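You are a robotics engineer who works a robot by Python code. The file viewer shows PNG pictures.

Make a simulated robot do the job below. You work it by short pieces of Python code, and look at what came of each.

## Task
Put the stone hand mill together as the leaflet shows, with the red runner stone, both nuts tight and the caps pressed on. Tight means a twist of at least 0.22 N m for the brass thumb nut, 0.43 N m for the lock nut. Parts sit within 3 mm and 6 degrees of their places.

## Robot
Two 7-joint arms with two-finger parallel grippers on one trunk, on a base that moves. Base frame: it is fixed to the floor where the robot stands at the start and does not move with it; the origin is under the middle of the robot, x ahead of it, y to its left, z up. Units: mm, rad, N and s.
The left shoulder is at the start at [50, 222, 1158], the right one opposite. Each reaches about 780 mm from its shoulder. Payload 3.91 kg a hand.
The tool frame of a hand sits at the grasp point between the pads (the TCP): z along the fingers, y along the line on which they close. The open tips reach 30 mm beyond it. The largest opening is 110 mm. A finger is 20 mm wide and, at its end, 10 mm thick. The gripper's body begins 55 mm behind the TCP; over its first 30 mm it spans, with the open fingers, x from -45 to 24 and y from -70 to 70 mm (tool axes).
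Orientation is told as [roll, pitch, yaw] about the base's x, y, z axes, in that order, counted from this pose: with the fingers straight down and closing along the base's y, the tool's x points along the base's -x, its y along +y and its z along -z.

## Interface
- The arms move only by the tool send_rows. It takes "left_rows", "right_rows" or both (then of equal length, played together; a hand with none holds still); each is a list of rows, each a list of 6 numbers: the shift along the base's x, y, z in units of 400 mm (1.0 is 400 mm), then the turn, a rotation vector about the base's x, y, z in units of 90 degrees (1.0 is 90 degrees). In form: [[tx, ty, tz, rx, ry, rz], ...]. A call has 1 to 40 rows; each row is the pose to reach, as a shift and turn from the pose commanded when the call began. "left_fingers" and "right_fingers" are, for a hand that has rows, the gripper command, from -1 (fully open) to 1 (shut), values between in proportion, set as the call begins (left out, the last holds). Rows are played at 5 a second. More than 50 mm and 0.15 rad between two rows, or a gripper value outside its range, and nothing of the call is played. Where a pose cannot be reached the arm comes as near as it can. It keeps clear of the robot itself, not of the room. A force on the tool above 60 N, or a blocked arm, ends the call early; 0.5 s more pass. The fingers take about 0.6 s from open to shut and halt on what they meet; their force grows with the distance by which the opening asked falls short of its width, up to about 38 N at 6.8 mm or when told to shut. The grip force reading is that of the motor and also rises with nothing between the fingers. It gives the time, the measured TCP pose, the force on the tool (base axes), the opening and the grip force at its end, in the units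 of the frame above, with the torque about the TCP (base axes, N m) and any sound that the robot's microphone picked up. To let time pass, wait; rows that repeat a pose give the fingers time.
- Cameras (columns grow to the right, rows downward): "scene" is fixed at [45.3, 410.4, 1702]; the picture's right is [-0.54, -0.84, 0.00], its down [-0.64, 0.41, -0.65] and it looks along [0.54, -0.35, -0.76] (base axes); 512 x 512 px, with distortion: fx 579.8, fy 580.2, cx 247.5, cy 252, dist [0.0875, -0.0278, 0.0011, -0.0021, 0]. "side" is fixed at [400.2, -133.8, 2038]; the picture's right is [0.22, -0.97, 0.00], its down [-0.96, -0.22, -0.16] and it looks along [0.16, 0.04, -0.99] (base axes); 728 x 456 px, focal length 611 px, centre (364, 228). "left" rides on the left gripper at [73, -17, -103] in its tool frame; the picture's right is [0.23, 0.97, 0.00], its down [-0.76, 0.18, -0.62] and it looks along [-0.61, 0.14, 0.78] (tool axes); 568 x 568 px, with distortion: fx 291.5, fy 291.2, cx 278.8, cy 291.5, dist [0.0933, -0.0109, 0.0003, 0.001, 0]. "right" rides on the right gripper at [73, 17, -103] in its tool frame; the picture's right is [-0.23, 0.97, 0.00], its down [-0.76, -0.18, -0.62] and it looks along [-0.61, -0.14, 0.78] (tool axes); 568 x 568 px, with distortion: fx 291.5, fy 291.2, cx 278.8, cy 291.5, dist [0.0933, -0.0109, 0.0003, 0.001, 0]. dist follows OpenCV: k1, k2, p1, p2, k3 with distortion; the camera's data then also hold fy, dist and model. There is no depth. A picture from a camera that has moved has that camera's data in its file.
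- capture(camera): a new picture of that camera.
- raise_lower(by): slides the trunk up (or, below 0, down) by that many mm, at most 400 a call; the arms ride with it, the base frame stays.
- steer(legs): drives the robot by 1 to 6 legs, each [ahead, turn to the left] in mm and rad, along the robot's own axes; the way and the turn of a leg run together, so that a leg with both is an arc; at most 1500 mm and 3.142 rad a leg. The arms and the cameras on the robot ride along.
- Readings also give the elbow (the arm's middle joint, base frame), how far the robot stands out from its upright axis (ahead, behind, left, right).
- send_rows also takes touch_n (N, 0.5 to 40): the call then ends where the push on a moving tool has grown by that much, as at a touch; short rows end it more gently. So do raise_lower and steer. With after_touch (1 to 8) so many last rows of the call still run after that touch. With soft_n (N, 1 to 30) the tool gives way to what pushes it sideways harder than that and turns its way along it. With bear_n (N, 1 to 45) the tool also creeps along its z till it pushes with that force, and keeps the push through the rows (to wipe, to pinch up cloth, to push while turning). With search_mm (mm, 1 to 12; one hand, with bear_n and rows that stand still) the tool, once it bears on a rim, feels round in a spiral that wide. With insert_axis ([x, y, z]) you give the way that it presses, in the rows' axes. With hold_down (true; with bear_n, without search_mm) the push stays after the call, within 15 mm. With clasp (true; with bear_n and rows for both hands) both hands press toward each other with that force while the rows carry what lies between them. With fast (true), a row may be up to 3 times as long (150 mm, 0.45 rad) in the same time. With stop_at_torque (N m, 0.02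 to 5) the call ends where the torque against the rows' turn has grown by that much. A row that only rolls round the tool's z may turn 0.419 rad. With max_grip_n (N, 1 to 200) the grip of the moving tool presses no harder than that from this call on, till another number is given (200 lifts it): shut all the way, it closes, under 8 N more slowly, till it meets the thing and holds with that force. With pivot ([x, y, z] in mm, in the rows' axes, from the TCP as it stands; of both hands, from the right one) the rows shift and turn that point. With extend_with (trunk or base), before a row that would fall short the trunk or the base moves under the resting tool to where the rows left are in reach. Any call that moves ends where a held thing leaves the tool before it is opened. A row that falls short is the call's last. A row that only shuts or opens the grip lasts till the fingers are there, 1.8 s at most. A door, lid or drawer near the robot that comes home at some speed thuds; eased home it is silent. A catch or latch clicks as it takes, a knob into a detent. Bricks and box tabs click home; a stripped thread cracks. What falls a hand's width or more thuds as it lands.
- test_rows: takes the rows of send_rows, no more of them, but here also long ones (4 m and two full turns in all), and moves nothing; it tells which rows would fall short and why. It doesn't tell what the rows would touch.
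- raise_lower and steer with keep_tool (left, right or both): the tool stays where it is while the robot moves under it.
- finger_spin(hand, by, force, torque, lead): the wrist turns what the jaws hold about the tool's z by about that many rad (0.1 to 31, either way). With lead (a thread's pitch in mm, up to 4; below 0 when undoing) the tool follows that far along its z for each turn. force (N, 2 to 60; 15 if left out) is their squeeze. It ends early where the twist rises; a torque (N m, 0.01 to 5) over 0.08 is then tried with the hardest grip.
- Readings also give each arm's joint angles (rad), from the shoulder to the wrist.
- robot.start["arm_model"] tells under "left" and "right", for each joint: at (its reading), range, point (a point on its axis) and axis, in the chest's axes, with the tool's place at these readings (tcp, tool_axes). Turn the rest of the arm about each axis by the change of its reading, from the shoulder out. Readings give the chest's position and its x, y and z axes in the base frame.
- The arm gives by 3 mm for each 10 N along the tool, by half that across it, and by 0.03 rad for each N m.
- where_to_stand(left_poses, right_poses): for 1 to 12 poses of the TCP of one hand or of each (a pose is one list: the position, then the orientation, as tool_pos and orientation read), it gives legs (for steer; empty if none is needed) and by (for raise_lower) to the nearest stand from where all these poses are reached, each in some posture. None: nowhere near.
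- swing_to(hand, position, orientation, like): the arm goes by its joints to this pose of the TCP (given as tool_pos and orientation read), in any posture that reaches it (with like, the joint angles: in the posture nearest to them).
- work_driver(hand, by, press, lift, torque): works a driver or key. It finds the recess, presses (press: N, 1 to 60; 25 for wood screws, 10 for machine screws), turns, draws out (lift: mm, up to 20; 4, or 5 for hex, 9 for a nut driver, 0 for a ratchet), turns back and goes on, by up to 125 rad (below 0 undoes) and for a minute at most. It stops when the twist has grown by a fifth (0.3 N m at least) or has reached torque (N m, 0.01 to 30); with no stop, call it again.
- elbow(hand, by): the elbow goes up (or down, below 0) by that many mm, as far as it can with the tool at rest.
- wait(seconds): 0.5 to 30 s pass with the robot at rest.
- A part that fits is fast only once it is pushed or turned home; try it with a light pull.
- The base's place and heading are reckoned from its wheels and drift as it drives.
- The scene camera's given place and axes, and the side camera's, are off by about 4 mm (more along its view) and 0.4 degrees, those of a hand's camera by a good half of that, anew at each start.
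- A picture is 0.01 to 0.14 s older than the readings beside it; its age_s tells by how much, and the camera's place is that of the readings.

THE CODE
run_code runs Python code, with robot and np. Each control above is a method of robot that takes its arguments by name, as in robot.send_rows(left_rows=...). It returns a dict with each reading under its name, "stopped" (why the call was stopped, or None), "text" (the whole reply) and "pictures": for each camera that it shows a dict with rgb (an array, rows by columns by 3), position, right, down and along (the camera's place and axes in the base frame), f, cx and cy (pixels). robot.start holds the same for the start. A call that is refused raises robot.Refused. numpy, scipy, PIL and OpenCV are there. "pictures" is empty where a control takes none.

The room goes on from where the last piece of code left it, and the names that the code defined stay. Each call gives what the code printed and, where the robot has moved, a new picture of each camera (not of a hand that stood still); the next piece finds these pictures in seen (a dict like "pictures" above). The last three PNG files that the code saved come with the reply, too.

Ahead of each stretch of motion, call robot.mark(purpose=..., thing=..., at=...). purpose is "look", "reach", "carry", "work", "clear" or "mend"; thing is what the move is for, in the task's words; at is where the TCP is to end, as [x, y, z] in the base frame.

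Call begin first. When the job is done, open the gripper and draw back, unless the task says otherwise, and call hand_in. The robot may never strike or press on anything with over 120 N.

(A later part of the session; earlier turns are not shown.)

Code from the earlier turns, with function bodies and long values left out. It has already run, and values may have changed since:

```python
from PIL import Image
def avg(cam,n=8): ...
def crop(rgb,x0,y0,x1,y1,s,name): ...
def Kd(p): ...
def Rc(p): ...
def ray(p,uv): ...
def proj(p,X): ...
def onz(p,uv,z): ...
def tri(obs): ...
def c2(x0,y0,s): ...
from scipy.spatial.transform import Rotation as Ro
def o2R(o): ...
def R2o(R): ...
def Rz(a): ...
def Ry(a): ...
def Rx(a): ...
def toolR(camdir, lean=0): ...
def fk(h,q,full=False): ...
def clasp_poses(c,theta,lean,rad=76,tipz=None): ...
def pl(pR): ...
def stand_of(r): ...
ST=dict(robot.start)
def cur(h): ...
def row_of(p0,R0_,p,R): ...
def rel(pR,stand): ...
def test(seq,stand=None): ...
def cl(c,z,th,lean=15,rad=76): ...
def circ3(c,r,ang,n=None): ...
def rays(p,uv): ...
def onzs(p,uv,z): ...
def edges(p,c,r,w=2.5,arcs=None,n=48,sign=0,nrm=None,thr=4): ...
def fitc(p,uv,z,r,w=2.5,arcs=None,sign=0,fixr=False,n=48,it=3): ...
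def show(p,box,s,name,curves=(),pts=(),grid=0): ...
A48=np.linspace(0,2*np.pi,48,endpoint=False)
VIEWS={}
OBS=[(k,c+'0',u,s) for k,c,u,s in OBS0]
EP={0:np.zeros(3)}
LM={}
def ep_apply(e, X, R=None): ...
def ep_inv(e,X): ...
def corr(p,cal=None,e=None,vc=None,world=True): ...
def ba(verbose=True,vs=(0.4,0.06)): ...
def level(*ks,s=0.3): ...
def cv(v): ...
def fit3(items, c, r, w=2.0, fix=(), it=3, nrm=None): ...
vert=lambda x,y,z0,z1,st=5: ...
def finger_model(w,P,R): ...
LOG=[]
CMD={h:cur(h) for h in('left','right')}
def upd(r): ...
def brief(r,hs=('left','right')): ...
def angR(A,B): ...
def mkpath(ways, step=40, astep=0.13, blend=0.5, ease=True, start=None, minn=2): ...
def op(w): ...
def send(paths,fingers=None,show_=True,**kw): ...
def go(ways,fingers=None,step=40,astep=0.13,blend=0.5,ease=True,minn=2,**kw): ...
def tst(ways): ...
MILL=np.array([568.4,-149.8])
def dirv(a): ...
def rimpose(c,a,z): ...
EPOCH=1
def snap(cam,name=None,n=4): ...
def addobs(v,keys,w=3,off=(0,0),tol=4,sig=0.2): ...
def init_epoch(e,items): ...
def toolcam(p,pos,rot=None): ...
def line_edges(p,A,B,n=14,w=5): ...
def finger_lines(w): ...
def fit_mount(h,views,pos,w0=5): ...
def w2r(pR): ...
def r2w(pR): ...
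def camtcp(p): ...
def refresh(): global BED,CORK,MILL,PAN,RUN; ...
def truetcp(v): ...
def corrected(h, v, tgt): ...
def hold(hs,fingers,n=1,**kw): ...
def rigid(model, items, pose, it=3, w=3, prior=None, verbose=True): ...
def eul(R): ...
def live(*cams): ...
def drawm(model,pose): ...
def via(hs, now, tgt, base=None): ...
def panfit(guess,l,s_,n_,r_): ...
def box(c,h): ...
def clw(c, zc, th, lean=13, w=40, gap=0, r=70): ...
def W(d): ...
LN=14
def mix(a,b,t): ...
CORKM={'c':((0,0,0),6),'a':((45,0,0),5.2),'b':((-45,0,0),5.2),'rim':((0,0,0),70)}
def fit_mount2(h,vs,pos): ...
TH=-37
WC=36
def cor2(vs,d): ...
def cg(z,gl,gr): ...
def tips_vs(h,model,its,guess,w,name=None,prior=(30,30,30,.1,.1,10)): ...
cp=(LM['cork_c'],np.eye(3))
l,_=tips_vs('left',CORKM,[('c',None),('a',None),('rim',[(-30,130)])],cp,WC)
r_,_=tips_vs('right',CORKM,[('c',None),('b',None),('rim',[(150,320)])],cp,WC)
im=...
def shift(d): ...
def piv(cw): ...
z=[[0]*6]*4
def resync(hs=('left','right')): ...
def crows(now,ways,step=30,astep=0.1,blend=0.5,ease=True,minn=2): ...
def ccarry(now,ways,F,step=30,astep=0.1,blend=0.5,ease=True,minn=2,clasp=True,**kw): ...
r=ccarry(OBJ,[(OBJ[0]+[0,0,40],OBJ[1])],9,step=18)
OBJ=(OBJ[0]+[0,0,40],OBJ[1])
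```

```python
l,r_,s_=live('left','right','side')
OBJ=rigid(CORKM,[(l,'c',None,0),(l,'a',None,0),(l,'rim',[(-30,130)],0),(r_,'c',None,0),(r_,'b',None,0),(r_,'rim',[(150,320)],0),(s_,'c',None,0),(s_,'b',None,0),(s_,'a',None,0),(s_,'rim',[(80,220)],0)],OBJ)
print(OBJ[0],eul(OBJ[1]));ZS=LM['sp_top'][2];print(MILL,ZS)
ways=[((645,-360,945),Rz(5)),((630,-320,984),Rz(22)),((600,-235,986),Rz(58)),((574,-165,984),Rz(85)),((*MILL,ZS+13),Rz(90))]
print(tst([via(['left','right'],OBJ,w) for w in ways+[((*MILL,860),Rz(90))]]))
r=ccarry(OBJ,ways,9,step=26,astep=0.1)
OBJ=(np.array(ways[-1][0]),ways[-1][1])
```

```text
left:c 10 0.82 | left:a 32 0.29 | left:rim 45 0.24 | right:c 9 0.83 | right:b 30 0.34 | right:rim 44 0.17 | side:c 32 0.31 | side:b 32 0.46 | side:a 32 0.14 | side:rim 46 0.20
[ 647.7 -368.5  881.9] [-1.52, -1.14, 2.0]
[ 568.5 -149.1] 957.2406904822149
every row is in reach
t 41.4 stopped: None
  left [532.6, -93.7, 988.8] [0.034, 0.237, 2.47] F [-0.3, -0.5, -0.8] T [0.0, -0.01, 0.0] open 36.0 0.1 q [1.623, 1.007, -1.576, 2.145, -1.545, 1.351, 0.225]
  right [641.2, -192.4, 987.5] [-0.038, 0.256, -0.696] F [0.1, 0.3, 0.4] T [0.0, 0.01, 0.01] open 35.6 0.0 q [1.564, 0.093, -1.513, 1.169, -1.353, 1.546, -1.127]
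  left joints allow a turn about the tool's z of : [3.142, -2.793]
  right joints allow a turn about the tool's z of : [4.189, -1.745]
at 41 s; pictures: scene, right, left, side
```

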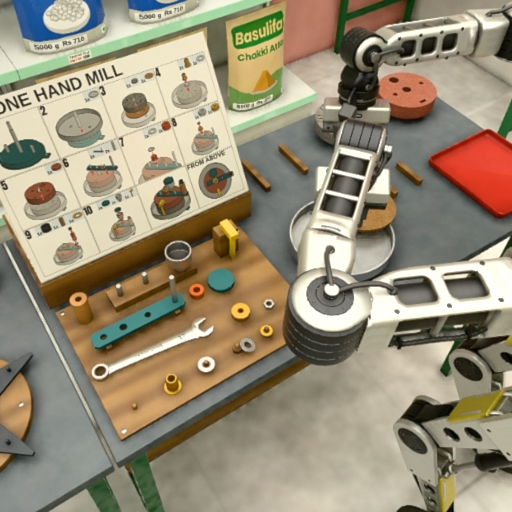

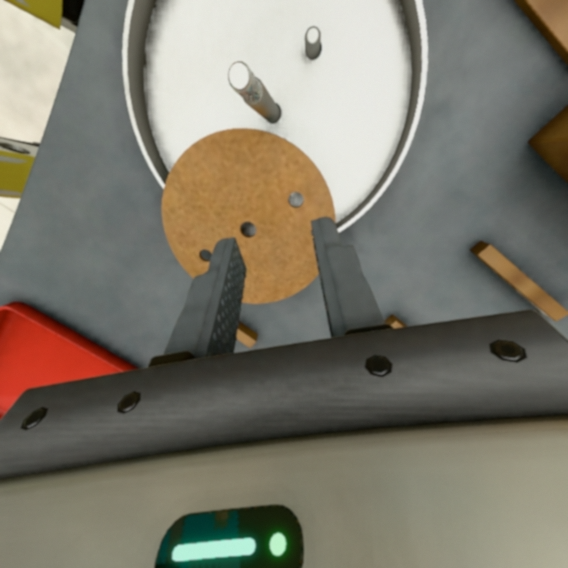

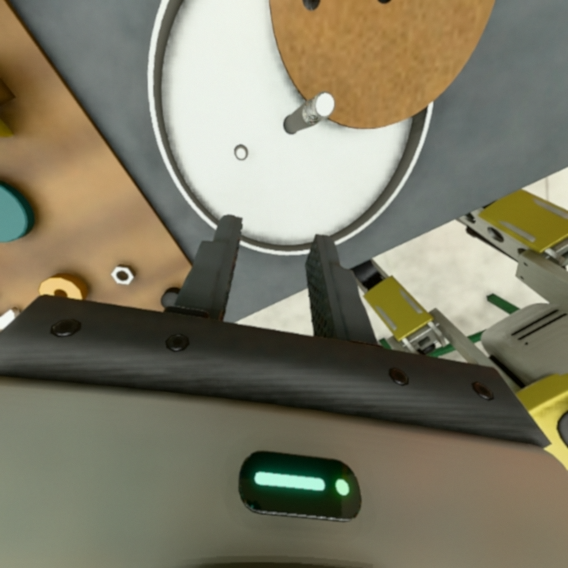

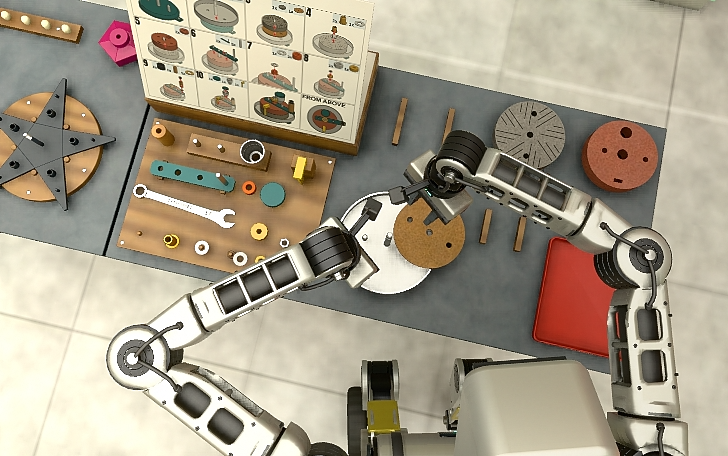

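```python
print({k:v for k,v in LOG[-1][0].items() if k not in('text',) and 'joint' not in k})
snap('left','left8');snap('right','right8')
addobs('left8',['sp_top','pinL','hexnut'],w=4,tol=6);addobs('right8',['sp_top','pinL'],w=4,tol=6)
ba();refresh()
l,r_=cv('left8'),cv('right8');s_,n_=live('side','scene')
c0=onz(s_,(429.5,233),870);print(c0)
g=(c0,Rz(70.5))
for k in range(2): g=rigid(CORKM,[(r_,'c',None,0),(r_,'rim',[(30,200)],0),(l,'rim',[(-20,120)],0),(s_,'c',None,0),(s_,'b',None,0),(s_,'rim',[(20,280)],0),(n_,'rim',[(90,210)],0)],g,w=6-2*k)
print(g[0],eul(g[1]),'normal',g[1][:,2].round(3).tolist())
im=[show(l,(200,0,550,350),2,None,drawm(CORKM,g)),show(s_,(350,170,490,310),5,None,drawm(CORKM,g)),show(n_,(290,150,430,290),5,None,drawm(CORKM,g)),show(r_,(100,0,450,350),2,None,drawm(CORKM,g))]
Image.fromarray(np.vstack([np.hstack(im[:2]),np.hstack(im[2:])])).save('a.png')
```

```text
{'stopped': None, 't': 41.4, 'left_tool_pos': [532.6, -93.7, 988.8], 'left_orientation': [0.034, 0.237, 2.47], 'left_ft_force': [-0.3, -0.5, -0.8], 'left_ft_torque': [0.0, -0.01, 0.0], 'left_opening': 36.0, 'left_gripper_force': 0.1, 'left_elbow': [306.8, 151.9, 1166.5], 'right_tool_pos': [641.2, -192.4, 987.5], 'right_orientation': [-0.038, 0.256, -0.696], 'right_ft_force': [0.1, 0.3, 0.4], 'right_ft_torque': [0.0, 0.01, 0.01], 'right_opening': 35.6, 'right_gripper_force': 0.0, 'right_elbow': [592.7, -491.5, 1157.9], 'trunk travel left (down, up)': [-401.0, 81.0], 'robot x, y, heading': [198.0, -350.0, 0.242], 'stands out': [554.0, 293.0, 522.0, 293.0], 'chest position': [197.5, -350.7, 1159.0], 'chest axes': [[0.9712, 0.2384, 0.0001], [-0.2384, 0.9712, 0.0], [-0.0001, 0.0, 1.0]]}
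skip sp_top (np.float64(4.7), 0.39)
skip pinL (np.float64(4.2), 0.35)
left8 ['hexnut']
right8 ['sp_top', 'pinL']
side0 35 rms 0.07 max 0.34 sp_top []
scene0 28 rms 0.07 max 0.16 pin2 []
right0 12 rms 0.07 max 0.18 axletop [-0.13, 0.21, 0.52, -0.02, -0.05, 0.01]
left0 13 rms 0.05 max 0.18 pin1 [0.35, -0.47, -0.05, 0.07, 0.05, 0.07]
left1 18 rms 0.07 max 0.15 lid [-0.15, -0.37, 0.17, 0.03, -0.01, -0.05]
right1 15 rms 0.09 max 0.32 pinL [-0.66, -0.12, -0.17, 0.07, -0.01, -0.09]
scene1 6 rms 0.07 max 0.15 board_scr4 []
left2 5 rms 0.06 max 0.08 pan_c [0.04, 0.08, -0.02, -0.0, 0.01, -0.0]
left3 3 rms 0.03 max 0.05 pan_near [-0.16, -0.01, 0.12, -0.0, -0.01, 0.02]
left5 10 rms 0.04 max 0.09 board_scr [-0.36, 0.45, 0.35, -0.06, -0.03, -0.03]
left6 5 rms 0.06 max 0.13 lid [0.05, 0.23, -0.35, -0.01, -0.01, 0.05]
left7 3 rms 0.05 max 0.08 cork_c [0.79, -0.5, -0.09, 0.04, 0.05, -0.01]
right7 2 rms 0.04 max 0.05 cork_c [0.24, -0.13, -0.21, 0.01, 0.01, 0.01]
left8 1 rms 0.15 max 0.18 hexnut [-0.44, 0.68, -0.2, -0.07, -0.06, -0.04]
right8 2 rms 0.18 max 0.24 pinL [0.6, 0.0, -0.06, -0.06, 0.05, 0.08]
side [1.75, -1.85, -0.05, -0.19, 0.28, 0.02]
scene [0.81, 1.49, 6.96, -0.4, 0.42, 0.25]
left [2.95, 2.3, -3.57, -0.18, -0.28, 0.12]
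right [1.19, -0.88, 4.28, -0.07, -0.06, 0.21]
epoch 1 [-13.2, -4.12, 0.19]
[ 602.5 -225.3  870. ]
right:c 32 0.07 | right:rim 52 0.09 | left:rim 16 0.15 | side:c 29 0.40 | side:b 32 0.14 | side:rim 80 0.17 | scene:rim 36 0.40
right:c 32 0.07 | right:rim 52 0.09 | left:rim 16 0.15 | side:c 29 0.40 | side:b 32 0.14 | side:rim 80 0.17 | scene:rim 36 0.40
[ 604.6 -223.8  868. ] [2.23, 1.02, 68.77] normal [0.043, 0.002, 0.999]
at 41 s; pictures: a.png
```

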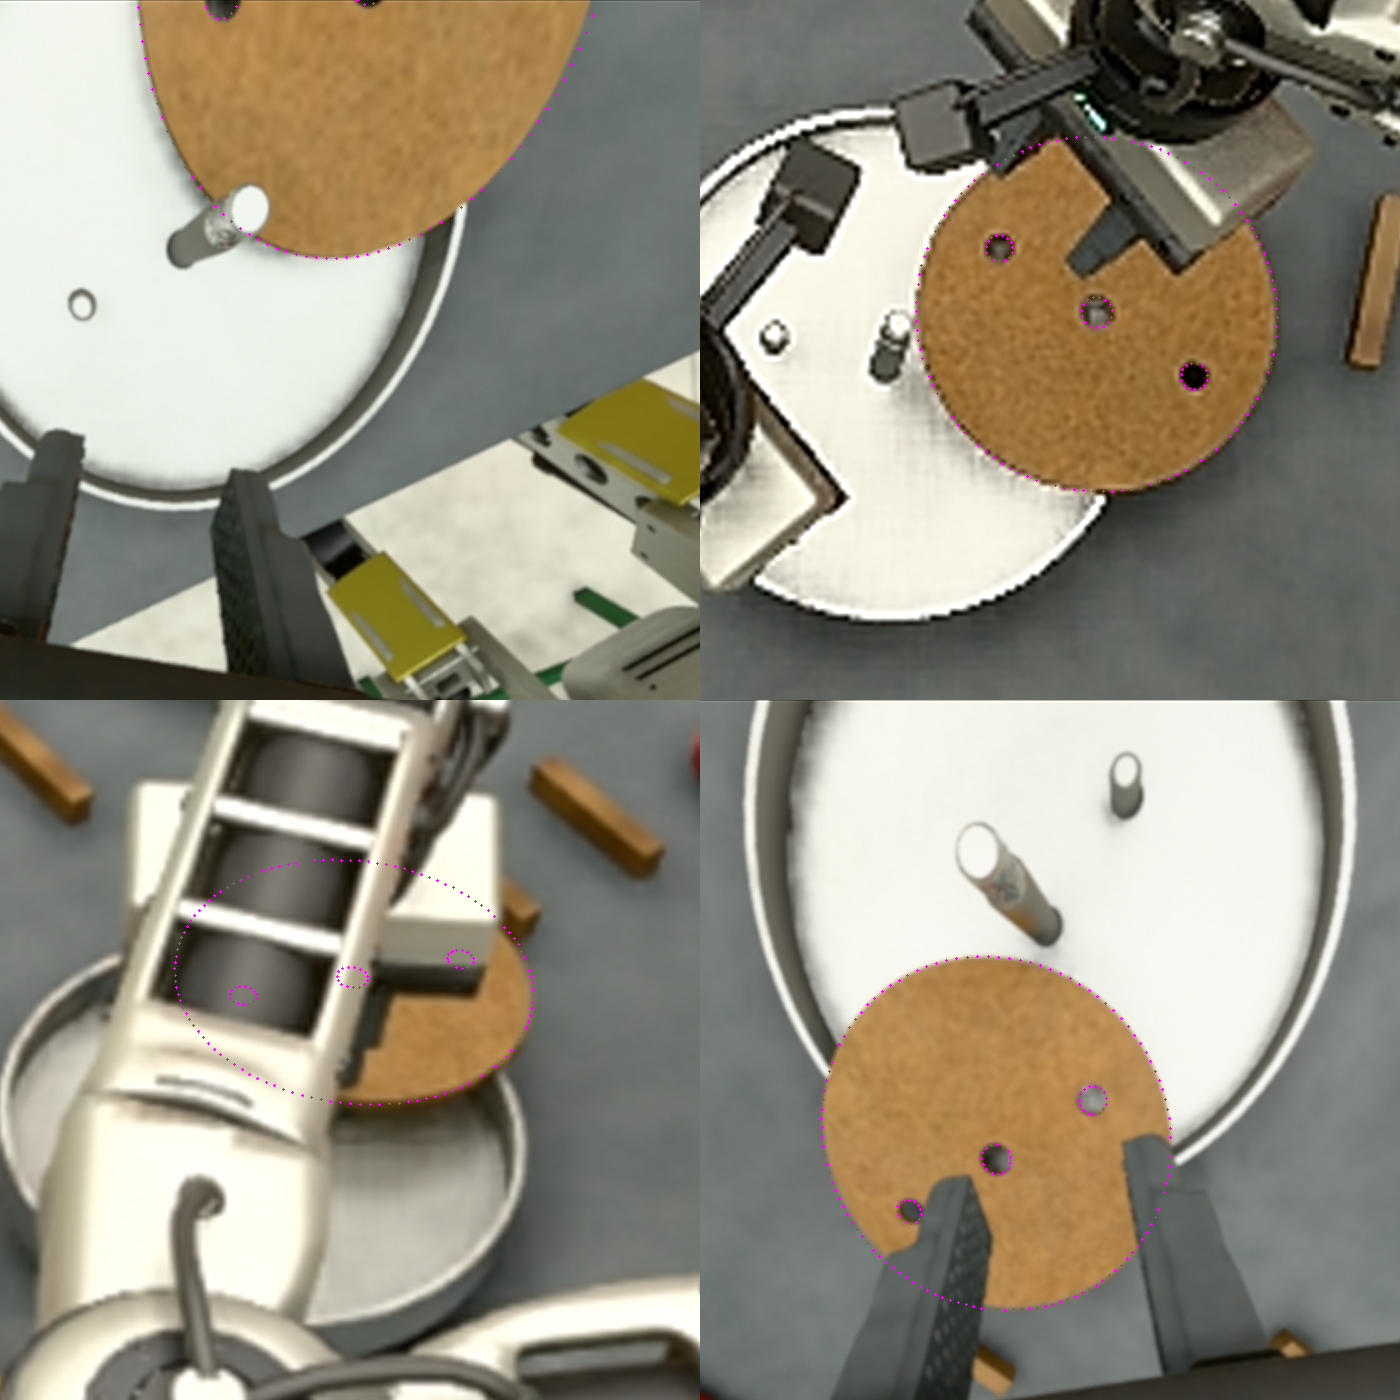

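```python
OBS[:]=[o for o in OBS if o[1]!='left8']
ba(False,vs=(0.7,0.08));refresh()
l,r_=corr(VIEWS['left8']),cv('right8');s_,n_=live('side','scene')
g=rigid(CORKM,[(r_,'c',None,0),(r_,'rim',[(30,200)],0),(s_,'c',None,0),(s_,'b',None,0),(s_,'rim',[(20,280)],0),(n_,'rim',[(90,210)],0)],g,w=3)
print(g[0],eul(g[1]),MILL)
for h in('left','right'): CMD[h]=camtcp(VIEWS[h+'8'])
def tiltR(n):
    n=np.array(n)/np.linalg.norm(n);a=np.cross([0,0,1.],n);s=np.linalg.norm(a)
    return Ro.from_rotvec(a/s*np.arcsin(s)).as_matrix() if s>1e-9 else np.eye(3)
def clobj(pose,dz,th,lean,w,gl,gr):
    T=tiltR(pose[1][:,2]);o={}
    for h,gp in(('left',gl),('right',gr)):
        p,R=clw((0,0),dz,th,lean,w,gp)[h];o[h]=(pose[0]+T@p,T@R)
    return o
TH=-18
ways=[W(clw(MILL+[3,-5],985,42,LN,WC,6)),W(clw((590,-195),990,8,LN,WC,6)),W(clobj(g,105,TH,LN,WC,6,6)),W(clobj(g,22,TH,LN,WC,5,5))]
print(tst(ways))
robot.mark(purpose='mend',thing='cork mat',at=W(clobj(g,-6,TH,LN,WC,0,0))['right'][0].tolist())
r=go(ways,step=30,astep=0.12)
```

```text
right:c 32 0.07 | right:rim 52 0.08 | side:c 30 0.26 | side:b 32 0.14 | side:rim 81 0.22 | scene:rim 34 0.28
[ 604.7 -223.6  867.4] [2.43, 0.1, 68.74] [ 568.5 -148.7]
every row is in reach
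t 44.8 stopped: None
  left [644.7, -133.6, 916.3] [0.042, 0.242, 1.257] F [0.2, -0.8, -0.5] T [-0.08, -0.01, 0.0] open 36.0 0.1 q [1.466, 0.506, -1.595, 1.386, -1.403, 1.445, -1.272]
  right [589.1, -304.1, 914.9] [-0.039, 0.244, -1.899] F [-1.0, -1.5, -0.7] T [-0.03, 0.02, 0.0] open 35.6 0.0 q [1.494, 0.585, -1.682, 1.984, -1.754, 1.216, 0.415]
  left joints allow a turn about the tool's z of : [1.745, -4.363]
  right joints allow a turn about the tool's z of : [2.618, -3.316]
at 45 s; pictures: scene, right, left, side
```

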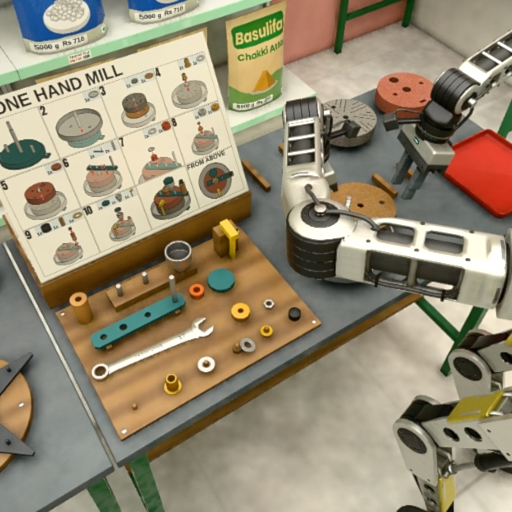

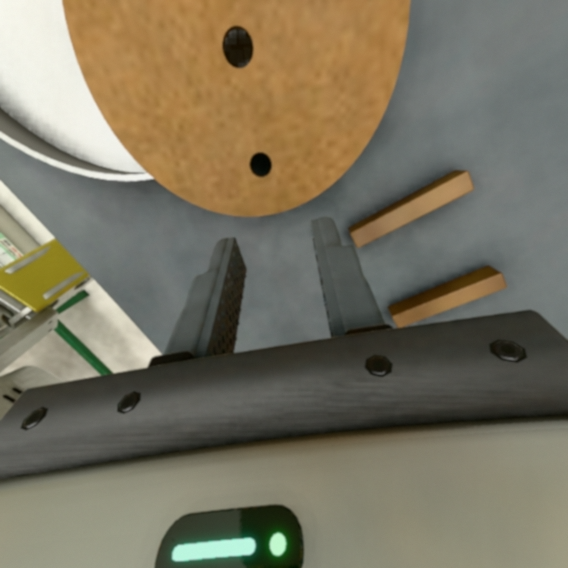

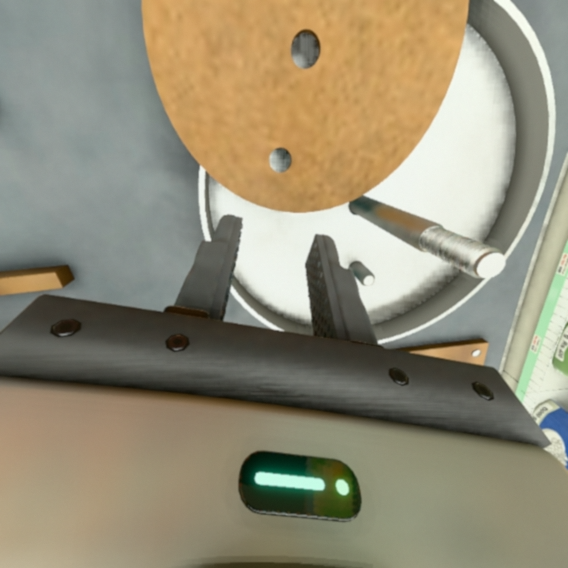

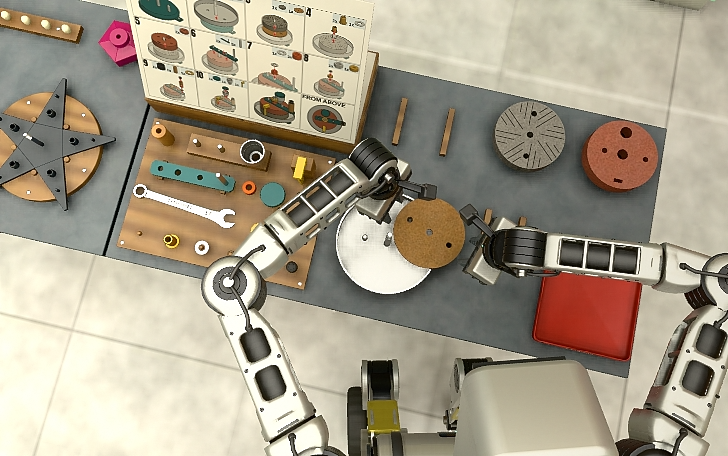

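```python
def seen_by(h,model,its,guess,prior=(30,30,30,.15,.15,10),name=None):
    p=corr(snap(h,name));q=rigid(model,[(p,n,a,0) for n,a in its],guess,prior=list(prior),w=6,it=4);return p,q
def delta_to(h,p,tgt,rot=False):
    P_,R_=truetcp(p);Q=Rz(-EP[EPOCH][2]);return (CMD[h][0]+Q@(tgt[0]-P_),Q@tgt[1])
l,ql=seen_by('left',CORKM,[('c',None),('a',None),('rim',[(-10,150)])],g)
r_,qr=seen_by('right',CORKM,[('c',None),('b',None),('rim',[(170,330)])],g)
print(ql[0],eul(ql[1]),qr[0],eul(qr[1]))
def both(dz,gl,gr,w=None,ln=None): return {'left':delta_to('left',l,clobj(ql,dz,TH,ln or LN,w or WC,gl,gr)['left']),'right':delta_to('right',r_,clobj(qr,dz,TH,ln or LN,w or WC,gl,gr)['right'])}
a,b,c_=both(6,3,3),both(-6.5,2,2),both(-6.5,-1.5,-1.5)
for h in a: print(h,a[h][0]-CMD[h][0])
r=go([a,b],step=6,touch_n=3,blend=0.2)
if not r['stopped']: r=go([c_],step=2,ease=False)
```

```text
left:c 31 0.07 | left:a 32 0.09 | left:rim 51 0.12
right:c 31 0.08 | right:b 32 0.03 | right:rim 53 0.07
[ 605.1 -223.   867.6] [2.83, -0.83, 69.53] [ 603.  -222.4  867.9] [2.87, -1.15, 69.68]
left [  0.9  -3.3 -16.1]
right [  0.4   0.4 -19. ]
t 46.8 stopped: None
  left [645.3, -137.2, 888.3] [0.047, 0.222, 1.255] F [0.0, -0.5, -0.5] T [0.01, -0.03, -0.02] open 36.0 0.1 q [1.422, 0.475, -1.621, 1.356, -1.449, 1.4, -1.274]
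  right [592.1, -303.4, 883.9] [-0.044, 0.262, -1.897] F [-0.4, -0.6, 0.0] T [-0.04, 0.0, -0.02] open 35.6 0.0 q [1.436, 0.579, -1.733, 1.951, -1.831, 1.136, 0.41]
  left joints allow a turn about the tool's z of : [1.745, -4.363]
  right joints allow a turn about the tool's z of : [2.618, -3.491]
t 47.6 stopped: None
  left [643.8, -139.6, 889.0] [0.047, 0.222, 1.255] F [-0.4, -0.5, 0.3] T [0.01, 0.03, -0.01] open 36.0 0.0 q [1.422, 0.475, -1.621, 1.367, -1.449, 1.4, -1.264]
  right [591.6, -298.4, 884.2] [-0.044, 0.262, -1.898] F [0.2, -0.4, 0.2] T [-0.05, 0.01, 0.01] open 35.6 0.0 q [1.436, 0.567, -1.731, 1.943, -1.831, 1.138, 0.414]
  left joints allow a turn about the tool's z of : [1.745, -4.363]
  right joints allow a turn about the tool's z of : [2.618, -3.491]
at 48 s; pictures: scene, right, left, side
```

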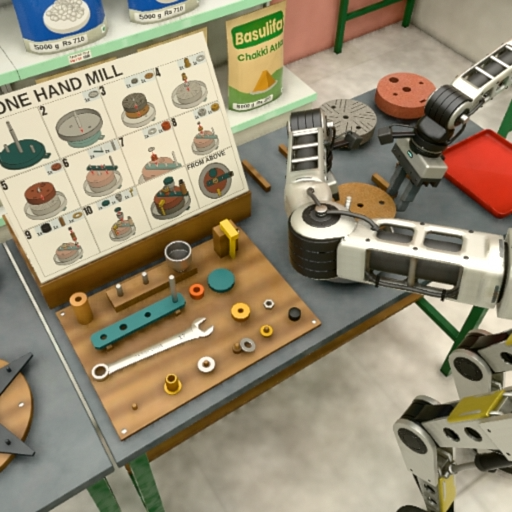

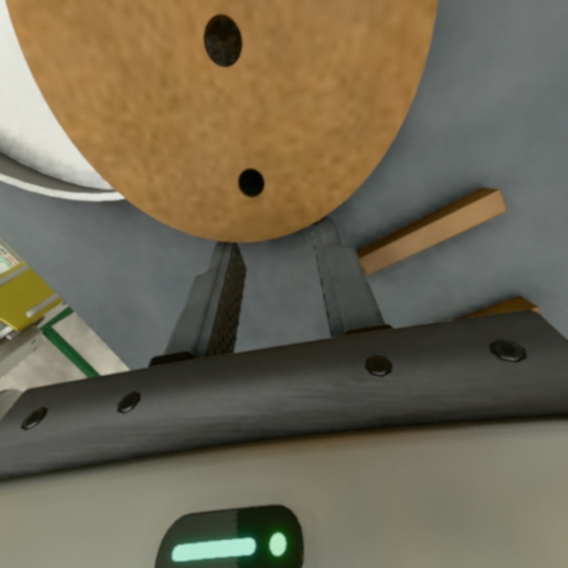

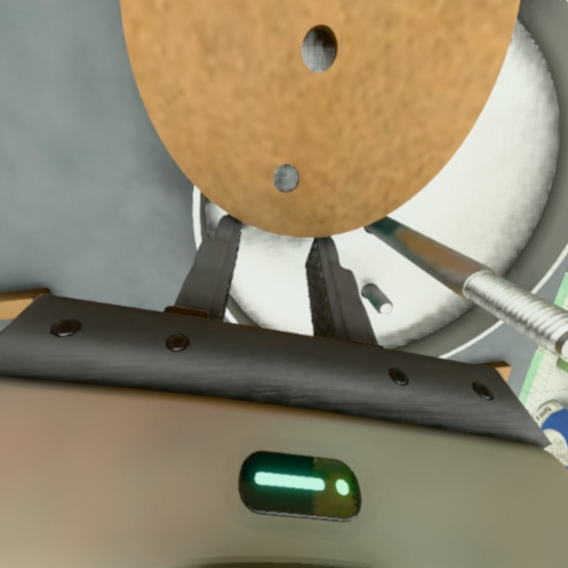

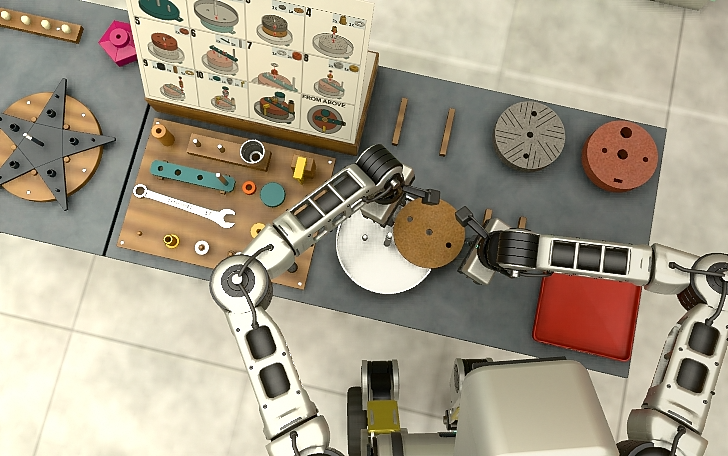

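```python
def axis():
    d=CMD['left'][0]-CMD['right'][0];return d/np.linalg.norm(d)
def squeeze(mm,n=3):
    u=axis();t_={'left':(CMD['left'][0]-u*mm,CMD['left'][1]),'right':(CMD['right'][0]+u*mm,CMD['right'][1])}
    p=mkpath([t_],step=2.5,ease=False,minn=1)
    r=send({h:p[h]+[t_[h]]*(n-1) for h in p});return r
r=squeeze(4)
print(np.linalg.norm(np.array(r['left_tool_pos'])-r['right_tool_pos']),np.linalg.norm(CMD['left'][0]-CMD['right'][0]))
```

```text
t 48.5 stopped: None
  left [644.0, -141.7, 888.5] [0.044, 0.213, 1.262] F [3.5, 6.1, 0.4] T [0.13, -0.04, 0.01] open 36.2 0.0 q [1.422, 0.476, -1.623, 1.374, -1.457, 1.396, -1.251]
  right [591.6, -298.4, 884.3] [-0.044, 0.256, -1.896] F [-2.7, -5.8, -0.5] T [-0.13, 0.07, 0.07] open 35.6 0.1 q [1.44, 0.56, -1.73, 1.936, -1.82, 1.147, 0.408]
  left_mean force : [2.23, 5.29, 0.8]
  right_mean force : [-2.27, -5.44, 0.24]
  left joints allow a turn about the tool's z of : [1.745, -4.538]
  right joints allow a turn about the tool's z of : [2.618, -3.491]
165.28245520925685 158.86778176926356
at 49 s; pictures: scene, side
```

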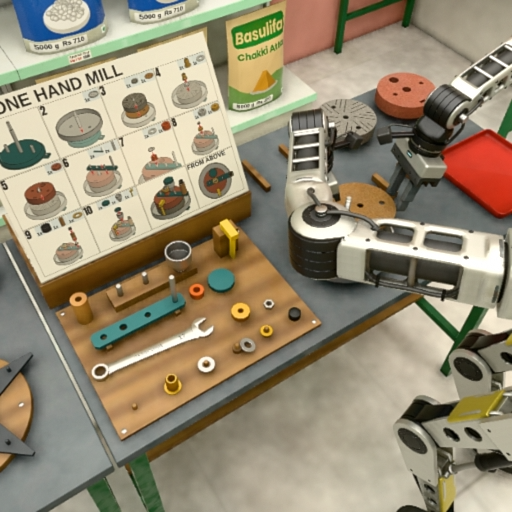

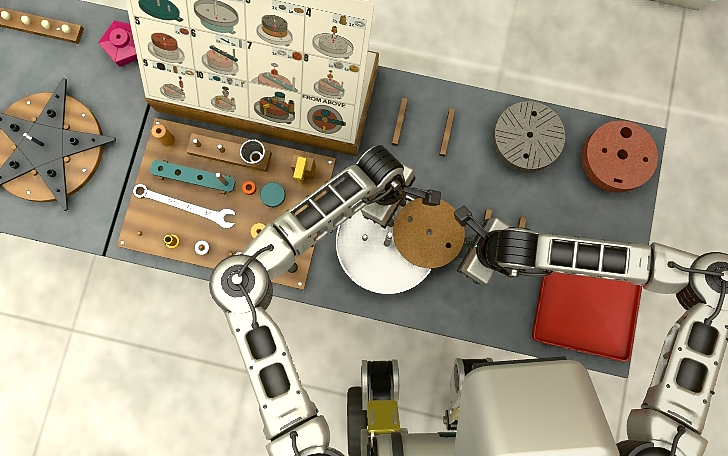

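```python
r=squeeze(3.5,n=1)
def carry2(now,ways,step=16,astep=0.06,blend=0.5,ease=True,minn=2,hs=('left','right'),fingers=None,**kw):
    path=mkpath([{'o':w} for w in ways],step,astep,blend,ease,start={'o':(np.array(now[0],float),now[1])},minn=minn)['o']
    base=dict(CMD);ps=[via(hs,now,q,base) for q in path];paths={h:[p[h] for p in ps] for h in hs}
    before={h:np.array(ST[h+'_tool_pos']) for h in hs}
    r=send(paths,fingers,**kw)
    if r['stopped']:
        # keep the commanded squeeze: take the path point nearest to the measured travel
        d=np.mean([np.array(r[h+'_tool_pos'])-before[h] for h in hs],0)
        fine=mkpath([{'o':w} for w in ways],0.2,0.002,0.01,False,start={'o':(np.array(now[0],float),now[1])})['o']
        q=min(fine,key=lambda q:abs(q[0][2]-now[0][2]-d[2]));CMD.update(via(hs,now,q,base))
    return r
def corkfit(guess,side=('c','a','b'),w=5):
    l,r_,s_=live('left','right','side')
    yaw=eul(guess[1])[2]
    aL=np.degrees(np.arctan2(*(l['position']-guess[0])[[1,0]]))
    thL=np.degrees(np.arctan2(*(CMD['left'][0]-CMD['right'][0])[[1,0]]))
    out=[]
    for p,a in((l,thL),(r_,thL+180)):
        out.append(rigid(CORKM,[(p,'c',None,0),(p,'a',None,0),(p,'b',None,0),(p,'rim',[(a-75,a+75)],0)],guess,w=w,it=4,prior=[30,30,30,3,3,10]))
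        print(p['cam'],out[-1][0],eul(out[-1][1]))
    return l,r_,s_,out
OBJ=((ql[0]+qr[0])/2,ql[1])
robot.mark(purpose='carry',thing='cork mat',at=W(clw(MILL,853,3,LN,WC))['right'][0].tolist())
tg=(OBJ[0]+[2,-4,45],Rz(69.6))
r=carry2(OBJ,[tg],step=14);OBJ=tg
l,r_,s_,out=corkfit(OBJ)
```

```text
t 49.1 stopped: None
  left [642.9, -140.7, 889.1] [0.045, 0.207, 1.264] F [5.2, 12.3, 1.7] T [0.25, -0.13, -0.06] open 36.2 1.7 q [1.424, 0.473, -1.625, 1.375, -1.463, 1.398, -1.244]
  right [593.9, -296.5, 883.8] [-0.046, 0.248, -1.895] F [-5.6, -12.4, 0.6] T [-0.26, 0.09, 0.11] open 35.7 0.8 q [1.438, 0.55, -1.73, 1.925, -1.815, 1.152, 0.407]
  left joints allow a turn about the tool's z of : [1.745, -4.189]
  right joints allow a turn about the tool's z of : [2.618, -3.491]
t 50.6 stopped: None
  left [643.6, -144.9, 933.5] [0.001, 0.226, 1.256] F [4.1, 14.3, 0.1] T [0.29, -0.08, -0.16] open 36.3 1.3 q [1.485, 0.508, -1.576, 1.44, -1.428, 1.435, -1.213]
  right [593.9, -300.6, 930.2] [0.005, 0.224, -1.883] F [-3.9, -13.8, -0.7] T [-0.4, 0.09, 0.09] open 36.0 0.9 q [1.534, 0.552, -1.679, 1.977, -1.749, 1.265, 0.436]
  left joints allow a turn about the tool's z of : [1.745, -4.189]
  right joints allow a turn about the tool's z of : [2.618, -3.491]
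left:c 25 0.08 | left:a 32 0.09 | left:rim 49 0.14
left [ 606.6 -226.6  911.8] [-0.3, -2.3, 67.45]
right:c 26 0.22 | right:b 32 0.05 | right:rim 50 0.17
right [ 607.  -226.1  911.5] [0.85, -1.76, 67.36]
at 51 s; pictures: scene, right, left, side
```

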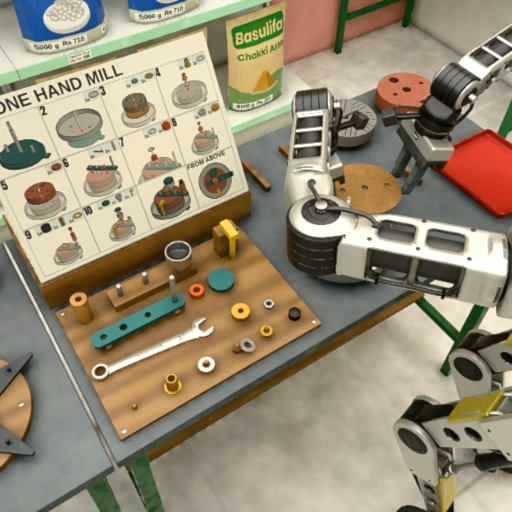

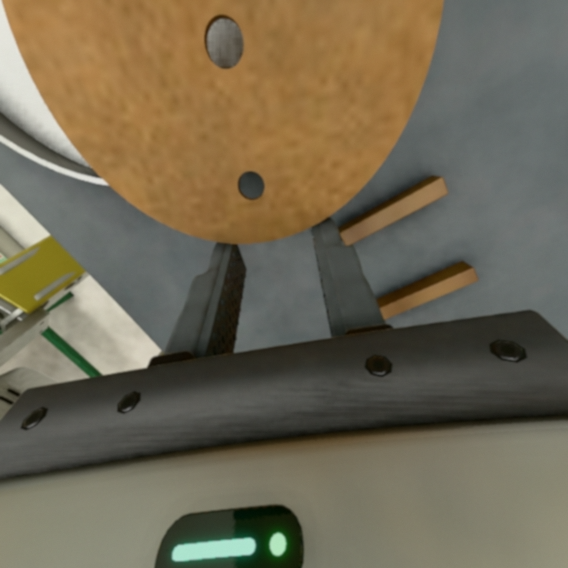

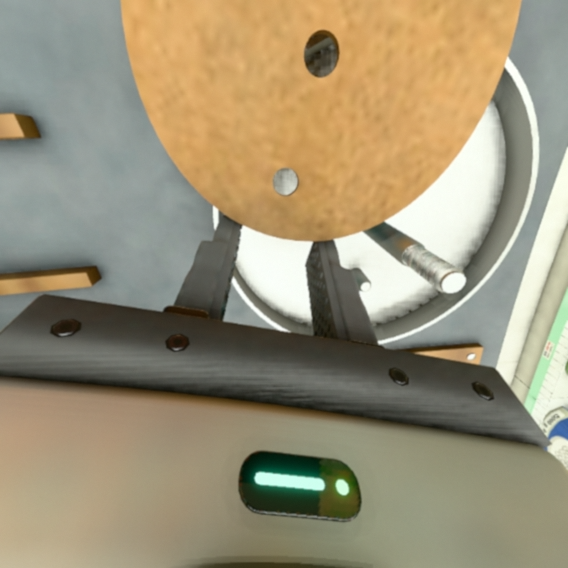

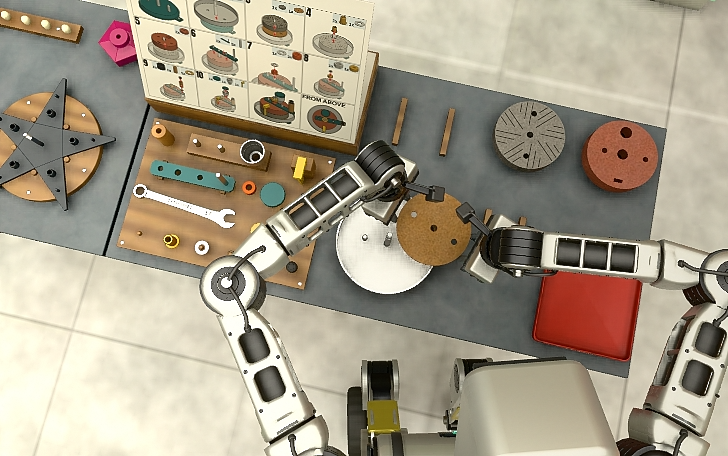

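```python
def mean_pose(ps): return np.mean([p[0] for p in ps],0),Ro.from_matrix([p[1] for p in ps]).mean().as_matrix()
OBJ=mean_pose(out);ZS=LM['sp_top'][2]
ways=[((607,-227,962),Rz(70)),((602,-215,984),Rz(75)),((574,-160,984),Rz(88)),((*MILL,ZS+12),Rz(90))]
r=carry2(OBJ,ways,step=16);OBJ=(np.array(ways[-1][0]),ways[-1][1])
l,r_,s_,out=corkfit(OBJ)
q=rigid(CORKM,[(s_,'a',None,0),(s_,'b',None,0),(s_,'rim',[(130,230),(-40,30)],0)],mean_pose(out),prior=[30,30,.3,.1,.1,10]);print('side',q[0],eul(q[1]),MILL,LM['sp_top'])
im=[show(l,(150,0,500,350),2,None,drawm(CORKM,out[0])+[circ3(LM['sp_top'],4.6,A48)]),show(s_,(340,185,440,285),7,None,drawm(CORKM,q),pts=[LM['sp_top']]),show(r_,(50,0,400,350),2,None,drawm(CORKM,out[1])+[circ3(LM['sp_top'],4.6,A48)])]
Image.fromarray(np.hstack(im)).save('a.png')
```

```text
t 53.5 stopped: None
  left [576.9, -64.0, 987.6] [-0.009, 0.262, 1.642] F [0.0, 14.2, 0.2] T [0.32, 0.04, -0.1] open 36.3 0.9 q [1.539, 0.927, -1.504, 1.808, -1.386, 1.438, -0.867]
  right [588.1, -225.2, 990.9] [0.004, 0.189, -1.492] F [1.2, -15.0, -0.9] T [-0.35, -0.04, 0.18] open 36.0 1.2 q [1.632, 0.29, -1.592, 1.71, -1.518, 1.372, 0.012]
  left joints allow a turn about the tool's z of : [2.094, -3.84]
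  right joints allow a turn about the tool's z of : [2.967, -2.967]
left:c 26 0.32 | left:a 32 0.11 | left:rim 41 0.08
left [ 570.9 -149.3  970.2] [-0.17, -0.56, 90.58]
right:c 29 0.41 | right:b 32 0.19 | right:rim 50 0.11
right [ 570.6 -148.7  969.4] [-0.52, 1.89, 90.4]
side:a 32 0.11 | side:b 32 0.10 | side:rim 51 0.20
side [ 571.1 -148.4  969.9] [-0.36, 0.66, 90.33] [ 568.5 -148.7] [ 568.8 -148.5  958.1]
at 53 s; pictures: scene, right, left, side
```

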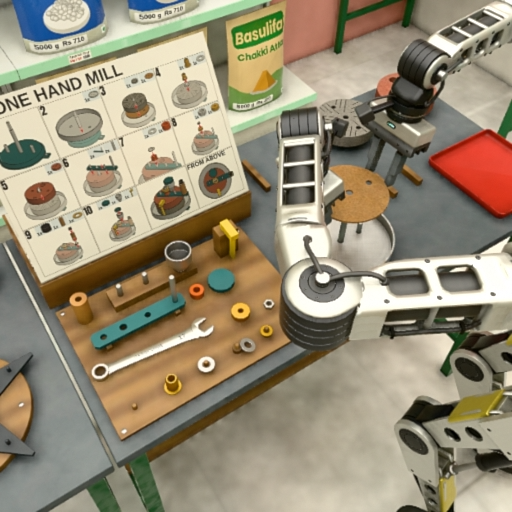

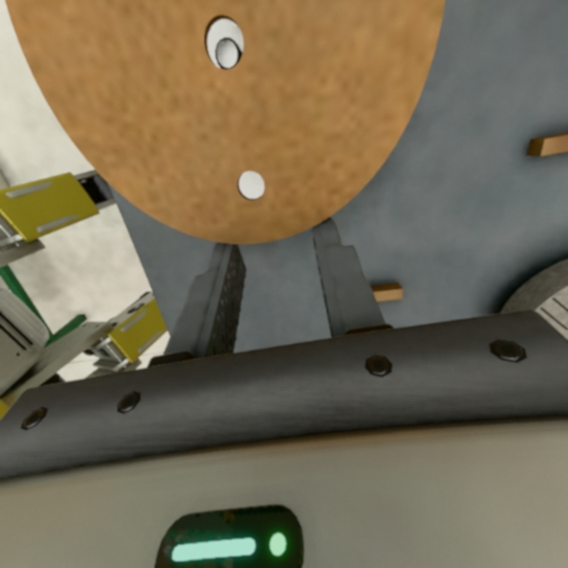

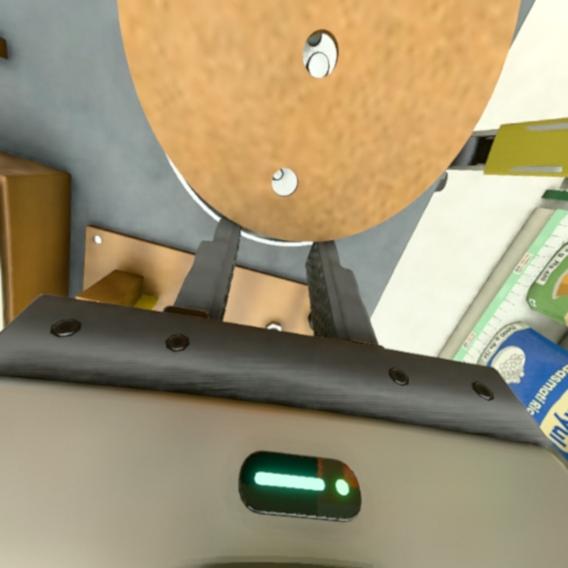

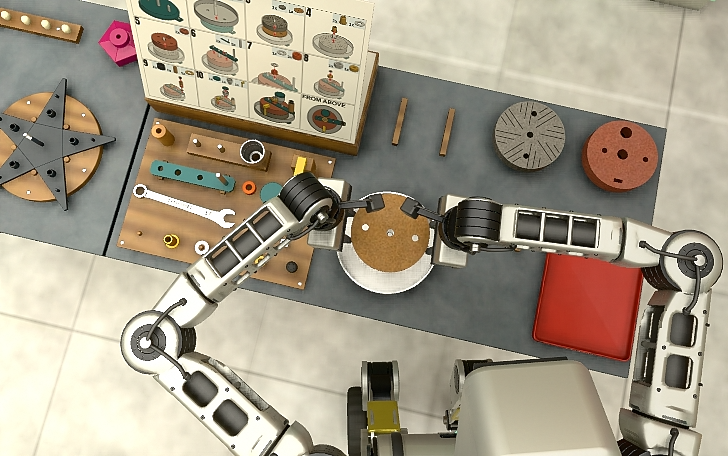

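```python
OBJ=(np.array([570.9,-148.7,969.8]),Rz(90.4))
SP=(LM['sp_top'][:2]+MILL)/2
ways=[((*SP,ZS+8),Rz(90)),((*SP,ZS-8),Rz(90))]
r=carry2(OBJ,ways,step=6,touch_n=3,blend=0.2);OBJ=(np.array(ways[-1][0]),ways[-1][1])
if not r['stopped']:
    tg=(np.array([*MILL,878]),Rz(90));r=carry2(OBJ,[tg],step=14);OBJ=tg
    l,r_,s_,out=corkfit(OBJ)
    q=rigid(CORKM,[(s_,'a',None,0),(s_,'b',None,0),(s_,'rim',[(130,230),(-40,30)],0)],mean_pose(out),prior=[30,30,.3,.1,.1,10]);print('side',q[0],eul(q[1]))
```

```text
t 54.9 stopped: None
  left [574.0, -61.6, 968.5] [-0.009, 0.261, 1.642] F [-0.9, 13.5, 0.6] T [0.27, 0.0, -0.12] open 36.3 1.1 q [1.503, 0.935, -1.518, 1.819, -1.415, 1.401, -0.874]
  right [585.8, -224.6, 971.3] [0.004, 0.189, -1.492] F [0.4, -13.8, 0.5] T [-0.33, -0.02, 0.13] open 36.0 1.1 q [1.599, 0.286, -1.618, 1.719, -1.559, 1.339, 0.023]
  left joints allow a turn about the tool's z of : [2.094, -3.84]
  right joints allow a turn about the tool's z of : [2.967, -2.967]
t 56.7 stopped: None
  left [574.3, -61.3, 895.4] [-0.008, 0.265, 1.634] F [-0.6, 11.6, -0.1] T [0.25, 0.0, -0.09] open 36.2 1.1 q [1.363, 0.913, -1.573, 1.773, -1.522, 1.262, -0.92]
  right [586.4, -225.2, 899.9] [0.008, 0.195, -1.498] F [1.5, -10.5, -0.7] T [-0.27, -0.06, 0.02] open 35.9 0.8 q [1.475, 0.279, -1.712, 1.695, -1.698, 1.223, 0.033]
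  left joints allow a turn about the tool's z of : [2.094, -3.84]
  right joints allow a turn about the tool's z of : [2.967, -2.967]
left:c 18 0.32 | left:a 29 0.26 | left:rim 49 0.09
left [ 567.8 -148.5  880.8] [-1.5, 1.49, 90.08]
right:c 17 0.24 | right:b 32 0.24 | right:rim 50 0.12
right [ 568.2 -148.   879.5] [0.02, -1.82, 88.38]
side:a 25 0.48 | side:b 32 0.11 | side:rim 56 0.21
side [ 568.2 -148.3  880.1] [-0.76, -0.17, 89.19]
at 57 s; pictures: scene, right, left, side
```

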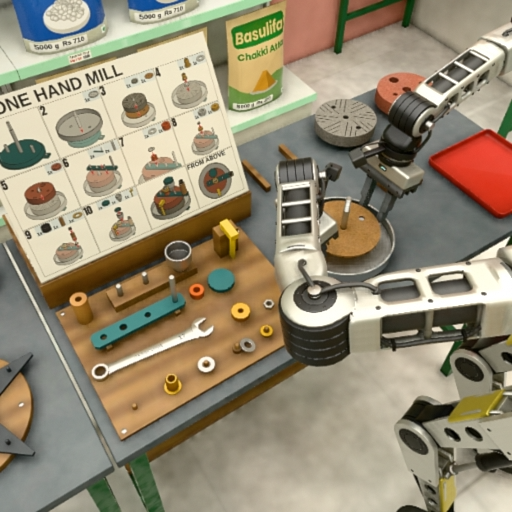

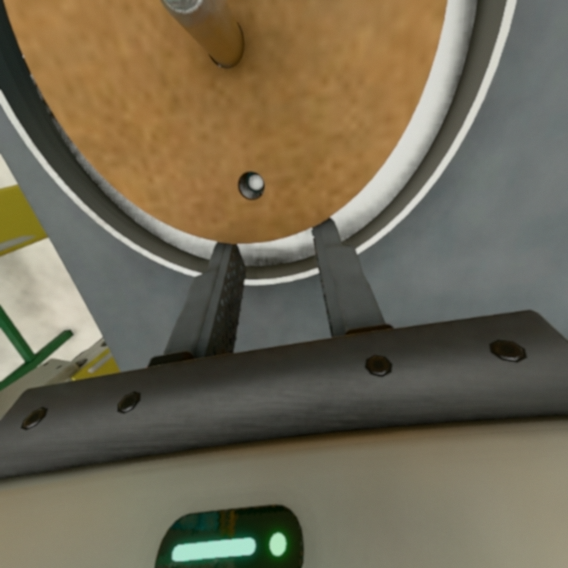

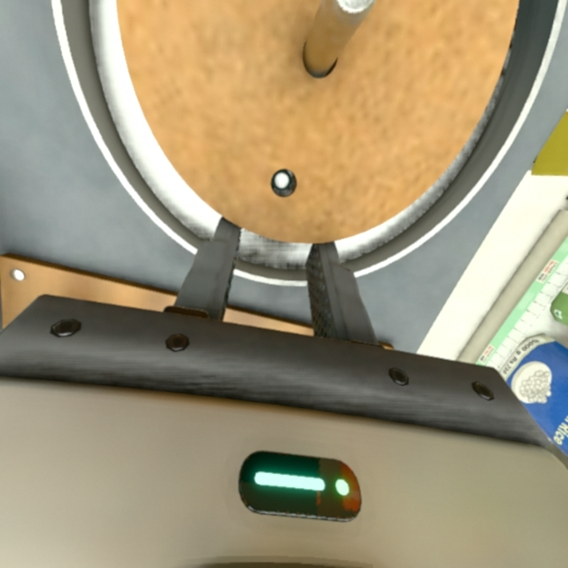

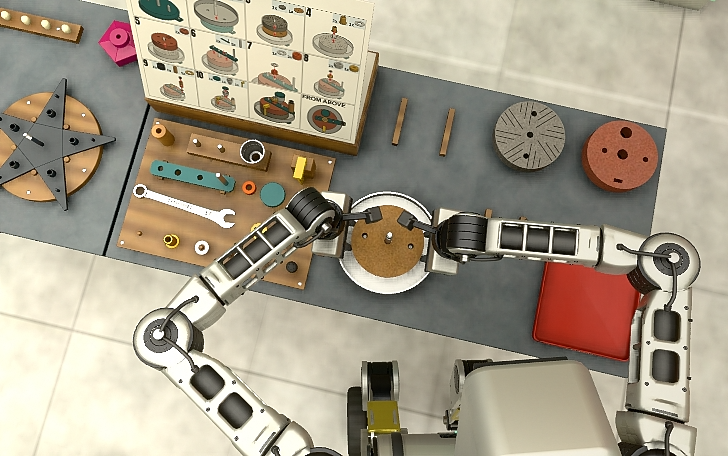

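```python
OBJ=(np.array([568.1,-148.3,880.]),Rz(89.1))
ways=[((*MILL,876),Rz(90)),((*MILL,863),Rz(90))]
r=carry2(OBJ,ways,step=5,touch_n=3,blend=0.2)
if not r['stopped']:
    comp=(np.linalg.norm(np.array(r['left_tool_pos'])-r['right_tool_pos'])-np.linalg.norm(CMD['left'][0]-CMD['right'][0]))/2
    print('compression each',comp)
    robot.mark(purpose='clear',thing='cork mat',at=(CMD['right'][0]+[0,-10,60]).tolist())
    r=squeeze(-(comp+3.5),n=2)
```

```text
t 58.1 stopped: None
  left [574.6, -63.4, 878.7] [-0.011, 0.262, 1.653] F [-0.6, 11.2, 0.0] T [0.25, 0.0, 0.02] open 36.3 1.4 q [1.33, 0.906, -1.585, 1.765, -1.553, 1.223, -0.908]
  right [587.6, -226.2, 882.1] [0.003, 0.196, -1.484] F [0.8, -11.9, -0.3] T [-0.26, -0.02, 0.08] open 35.9 1.1 q [1.442, 0.278, -1.728, 1.669, -1.719, 1.194, -0.002]
  left joints allow a turn about the tool's z of : [2.094, -3.84]
  right joints allow a turn about the tool's z of : [3.491, -2.967]
compression each 5.742911207516798
t 59.4 stopped: None
  left [573.3, -59.7, 879.4] [-0.005, 0.273, 1.652] F [-1.0, -0.5, -0.2] T [0.0, 0.02, 0.01] open 36.3 0.0 q [1.326, 0.916, -1.58, 1.758, -1.538, 1.225, -0.929]
  right [588.2, -231.6, 883.8] [0.005, 0.214, -1.481] F [-0.1, 0.3, -0.4] T [-0.02, 0.03, -0.06] open 35.4 0.0 q [1.442, 0.302, -1.726, 1.696, -1.724, 1.183, 0.002]
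  left joints allow a turn about the tool's z of : [1.92, -3.84]
  right joints allow a turn about the tool's z of : [3.491, -2.967]
at 59 s; pictures: scene, right, left, side
```

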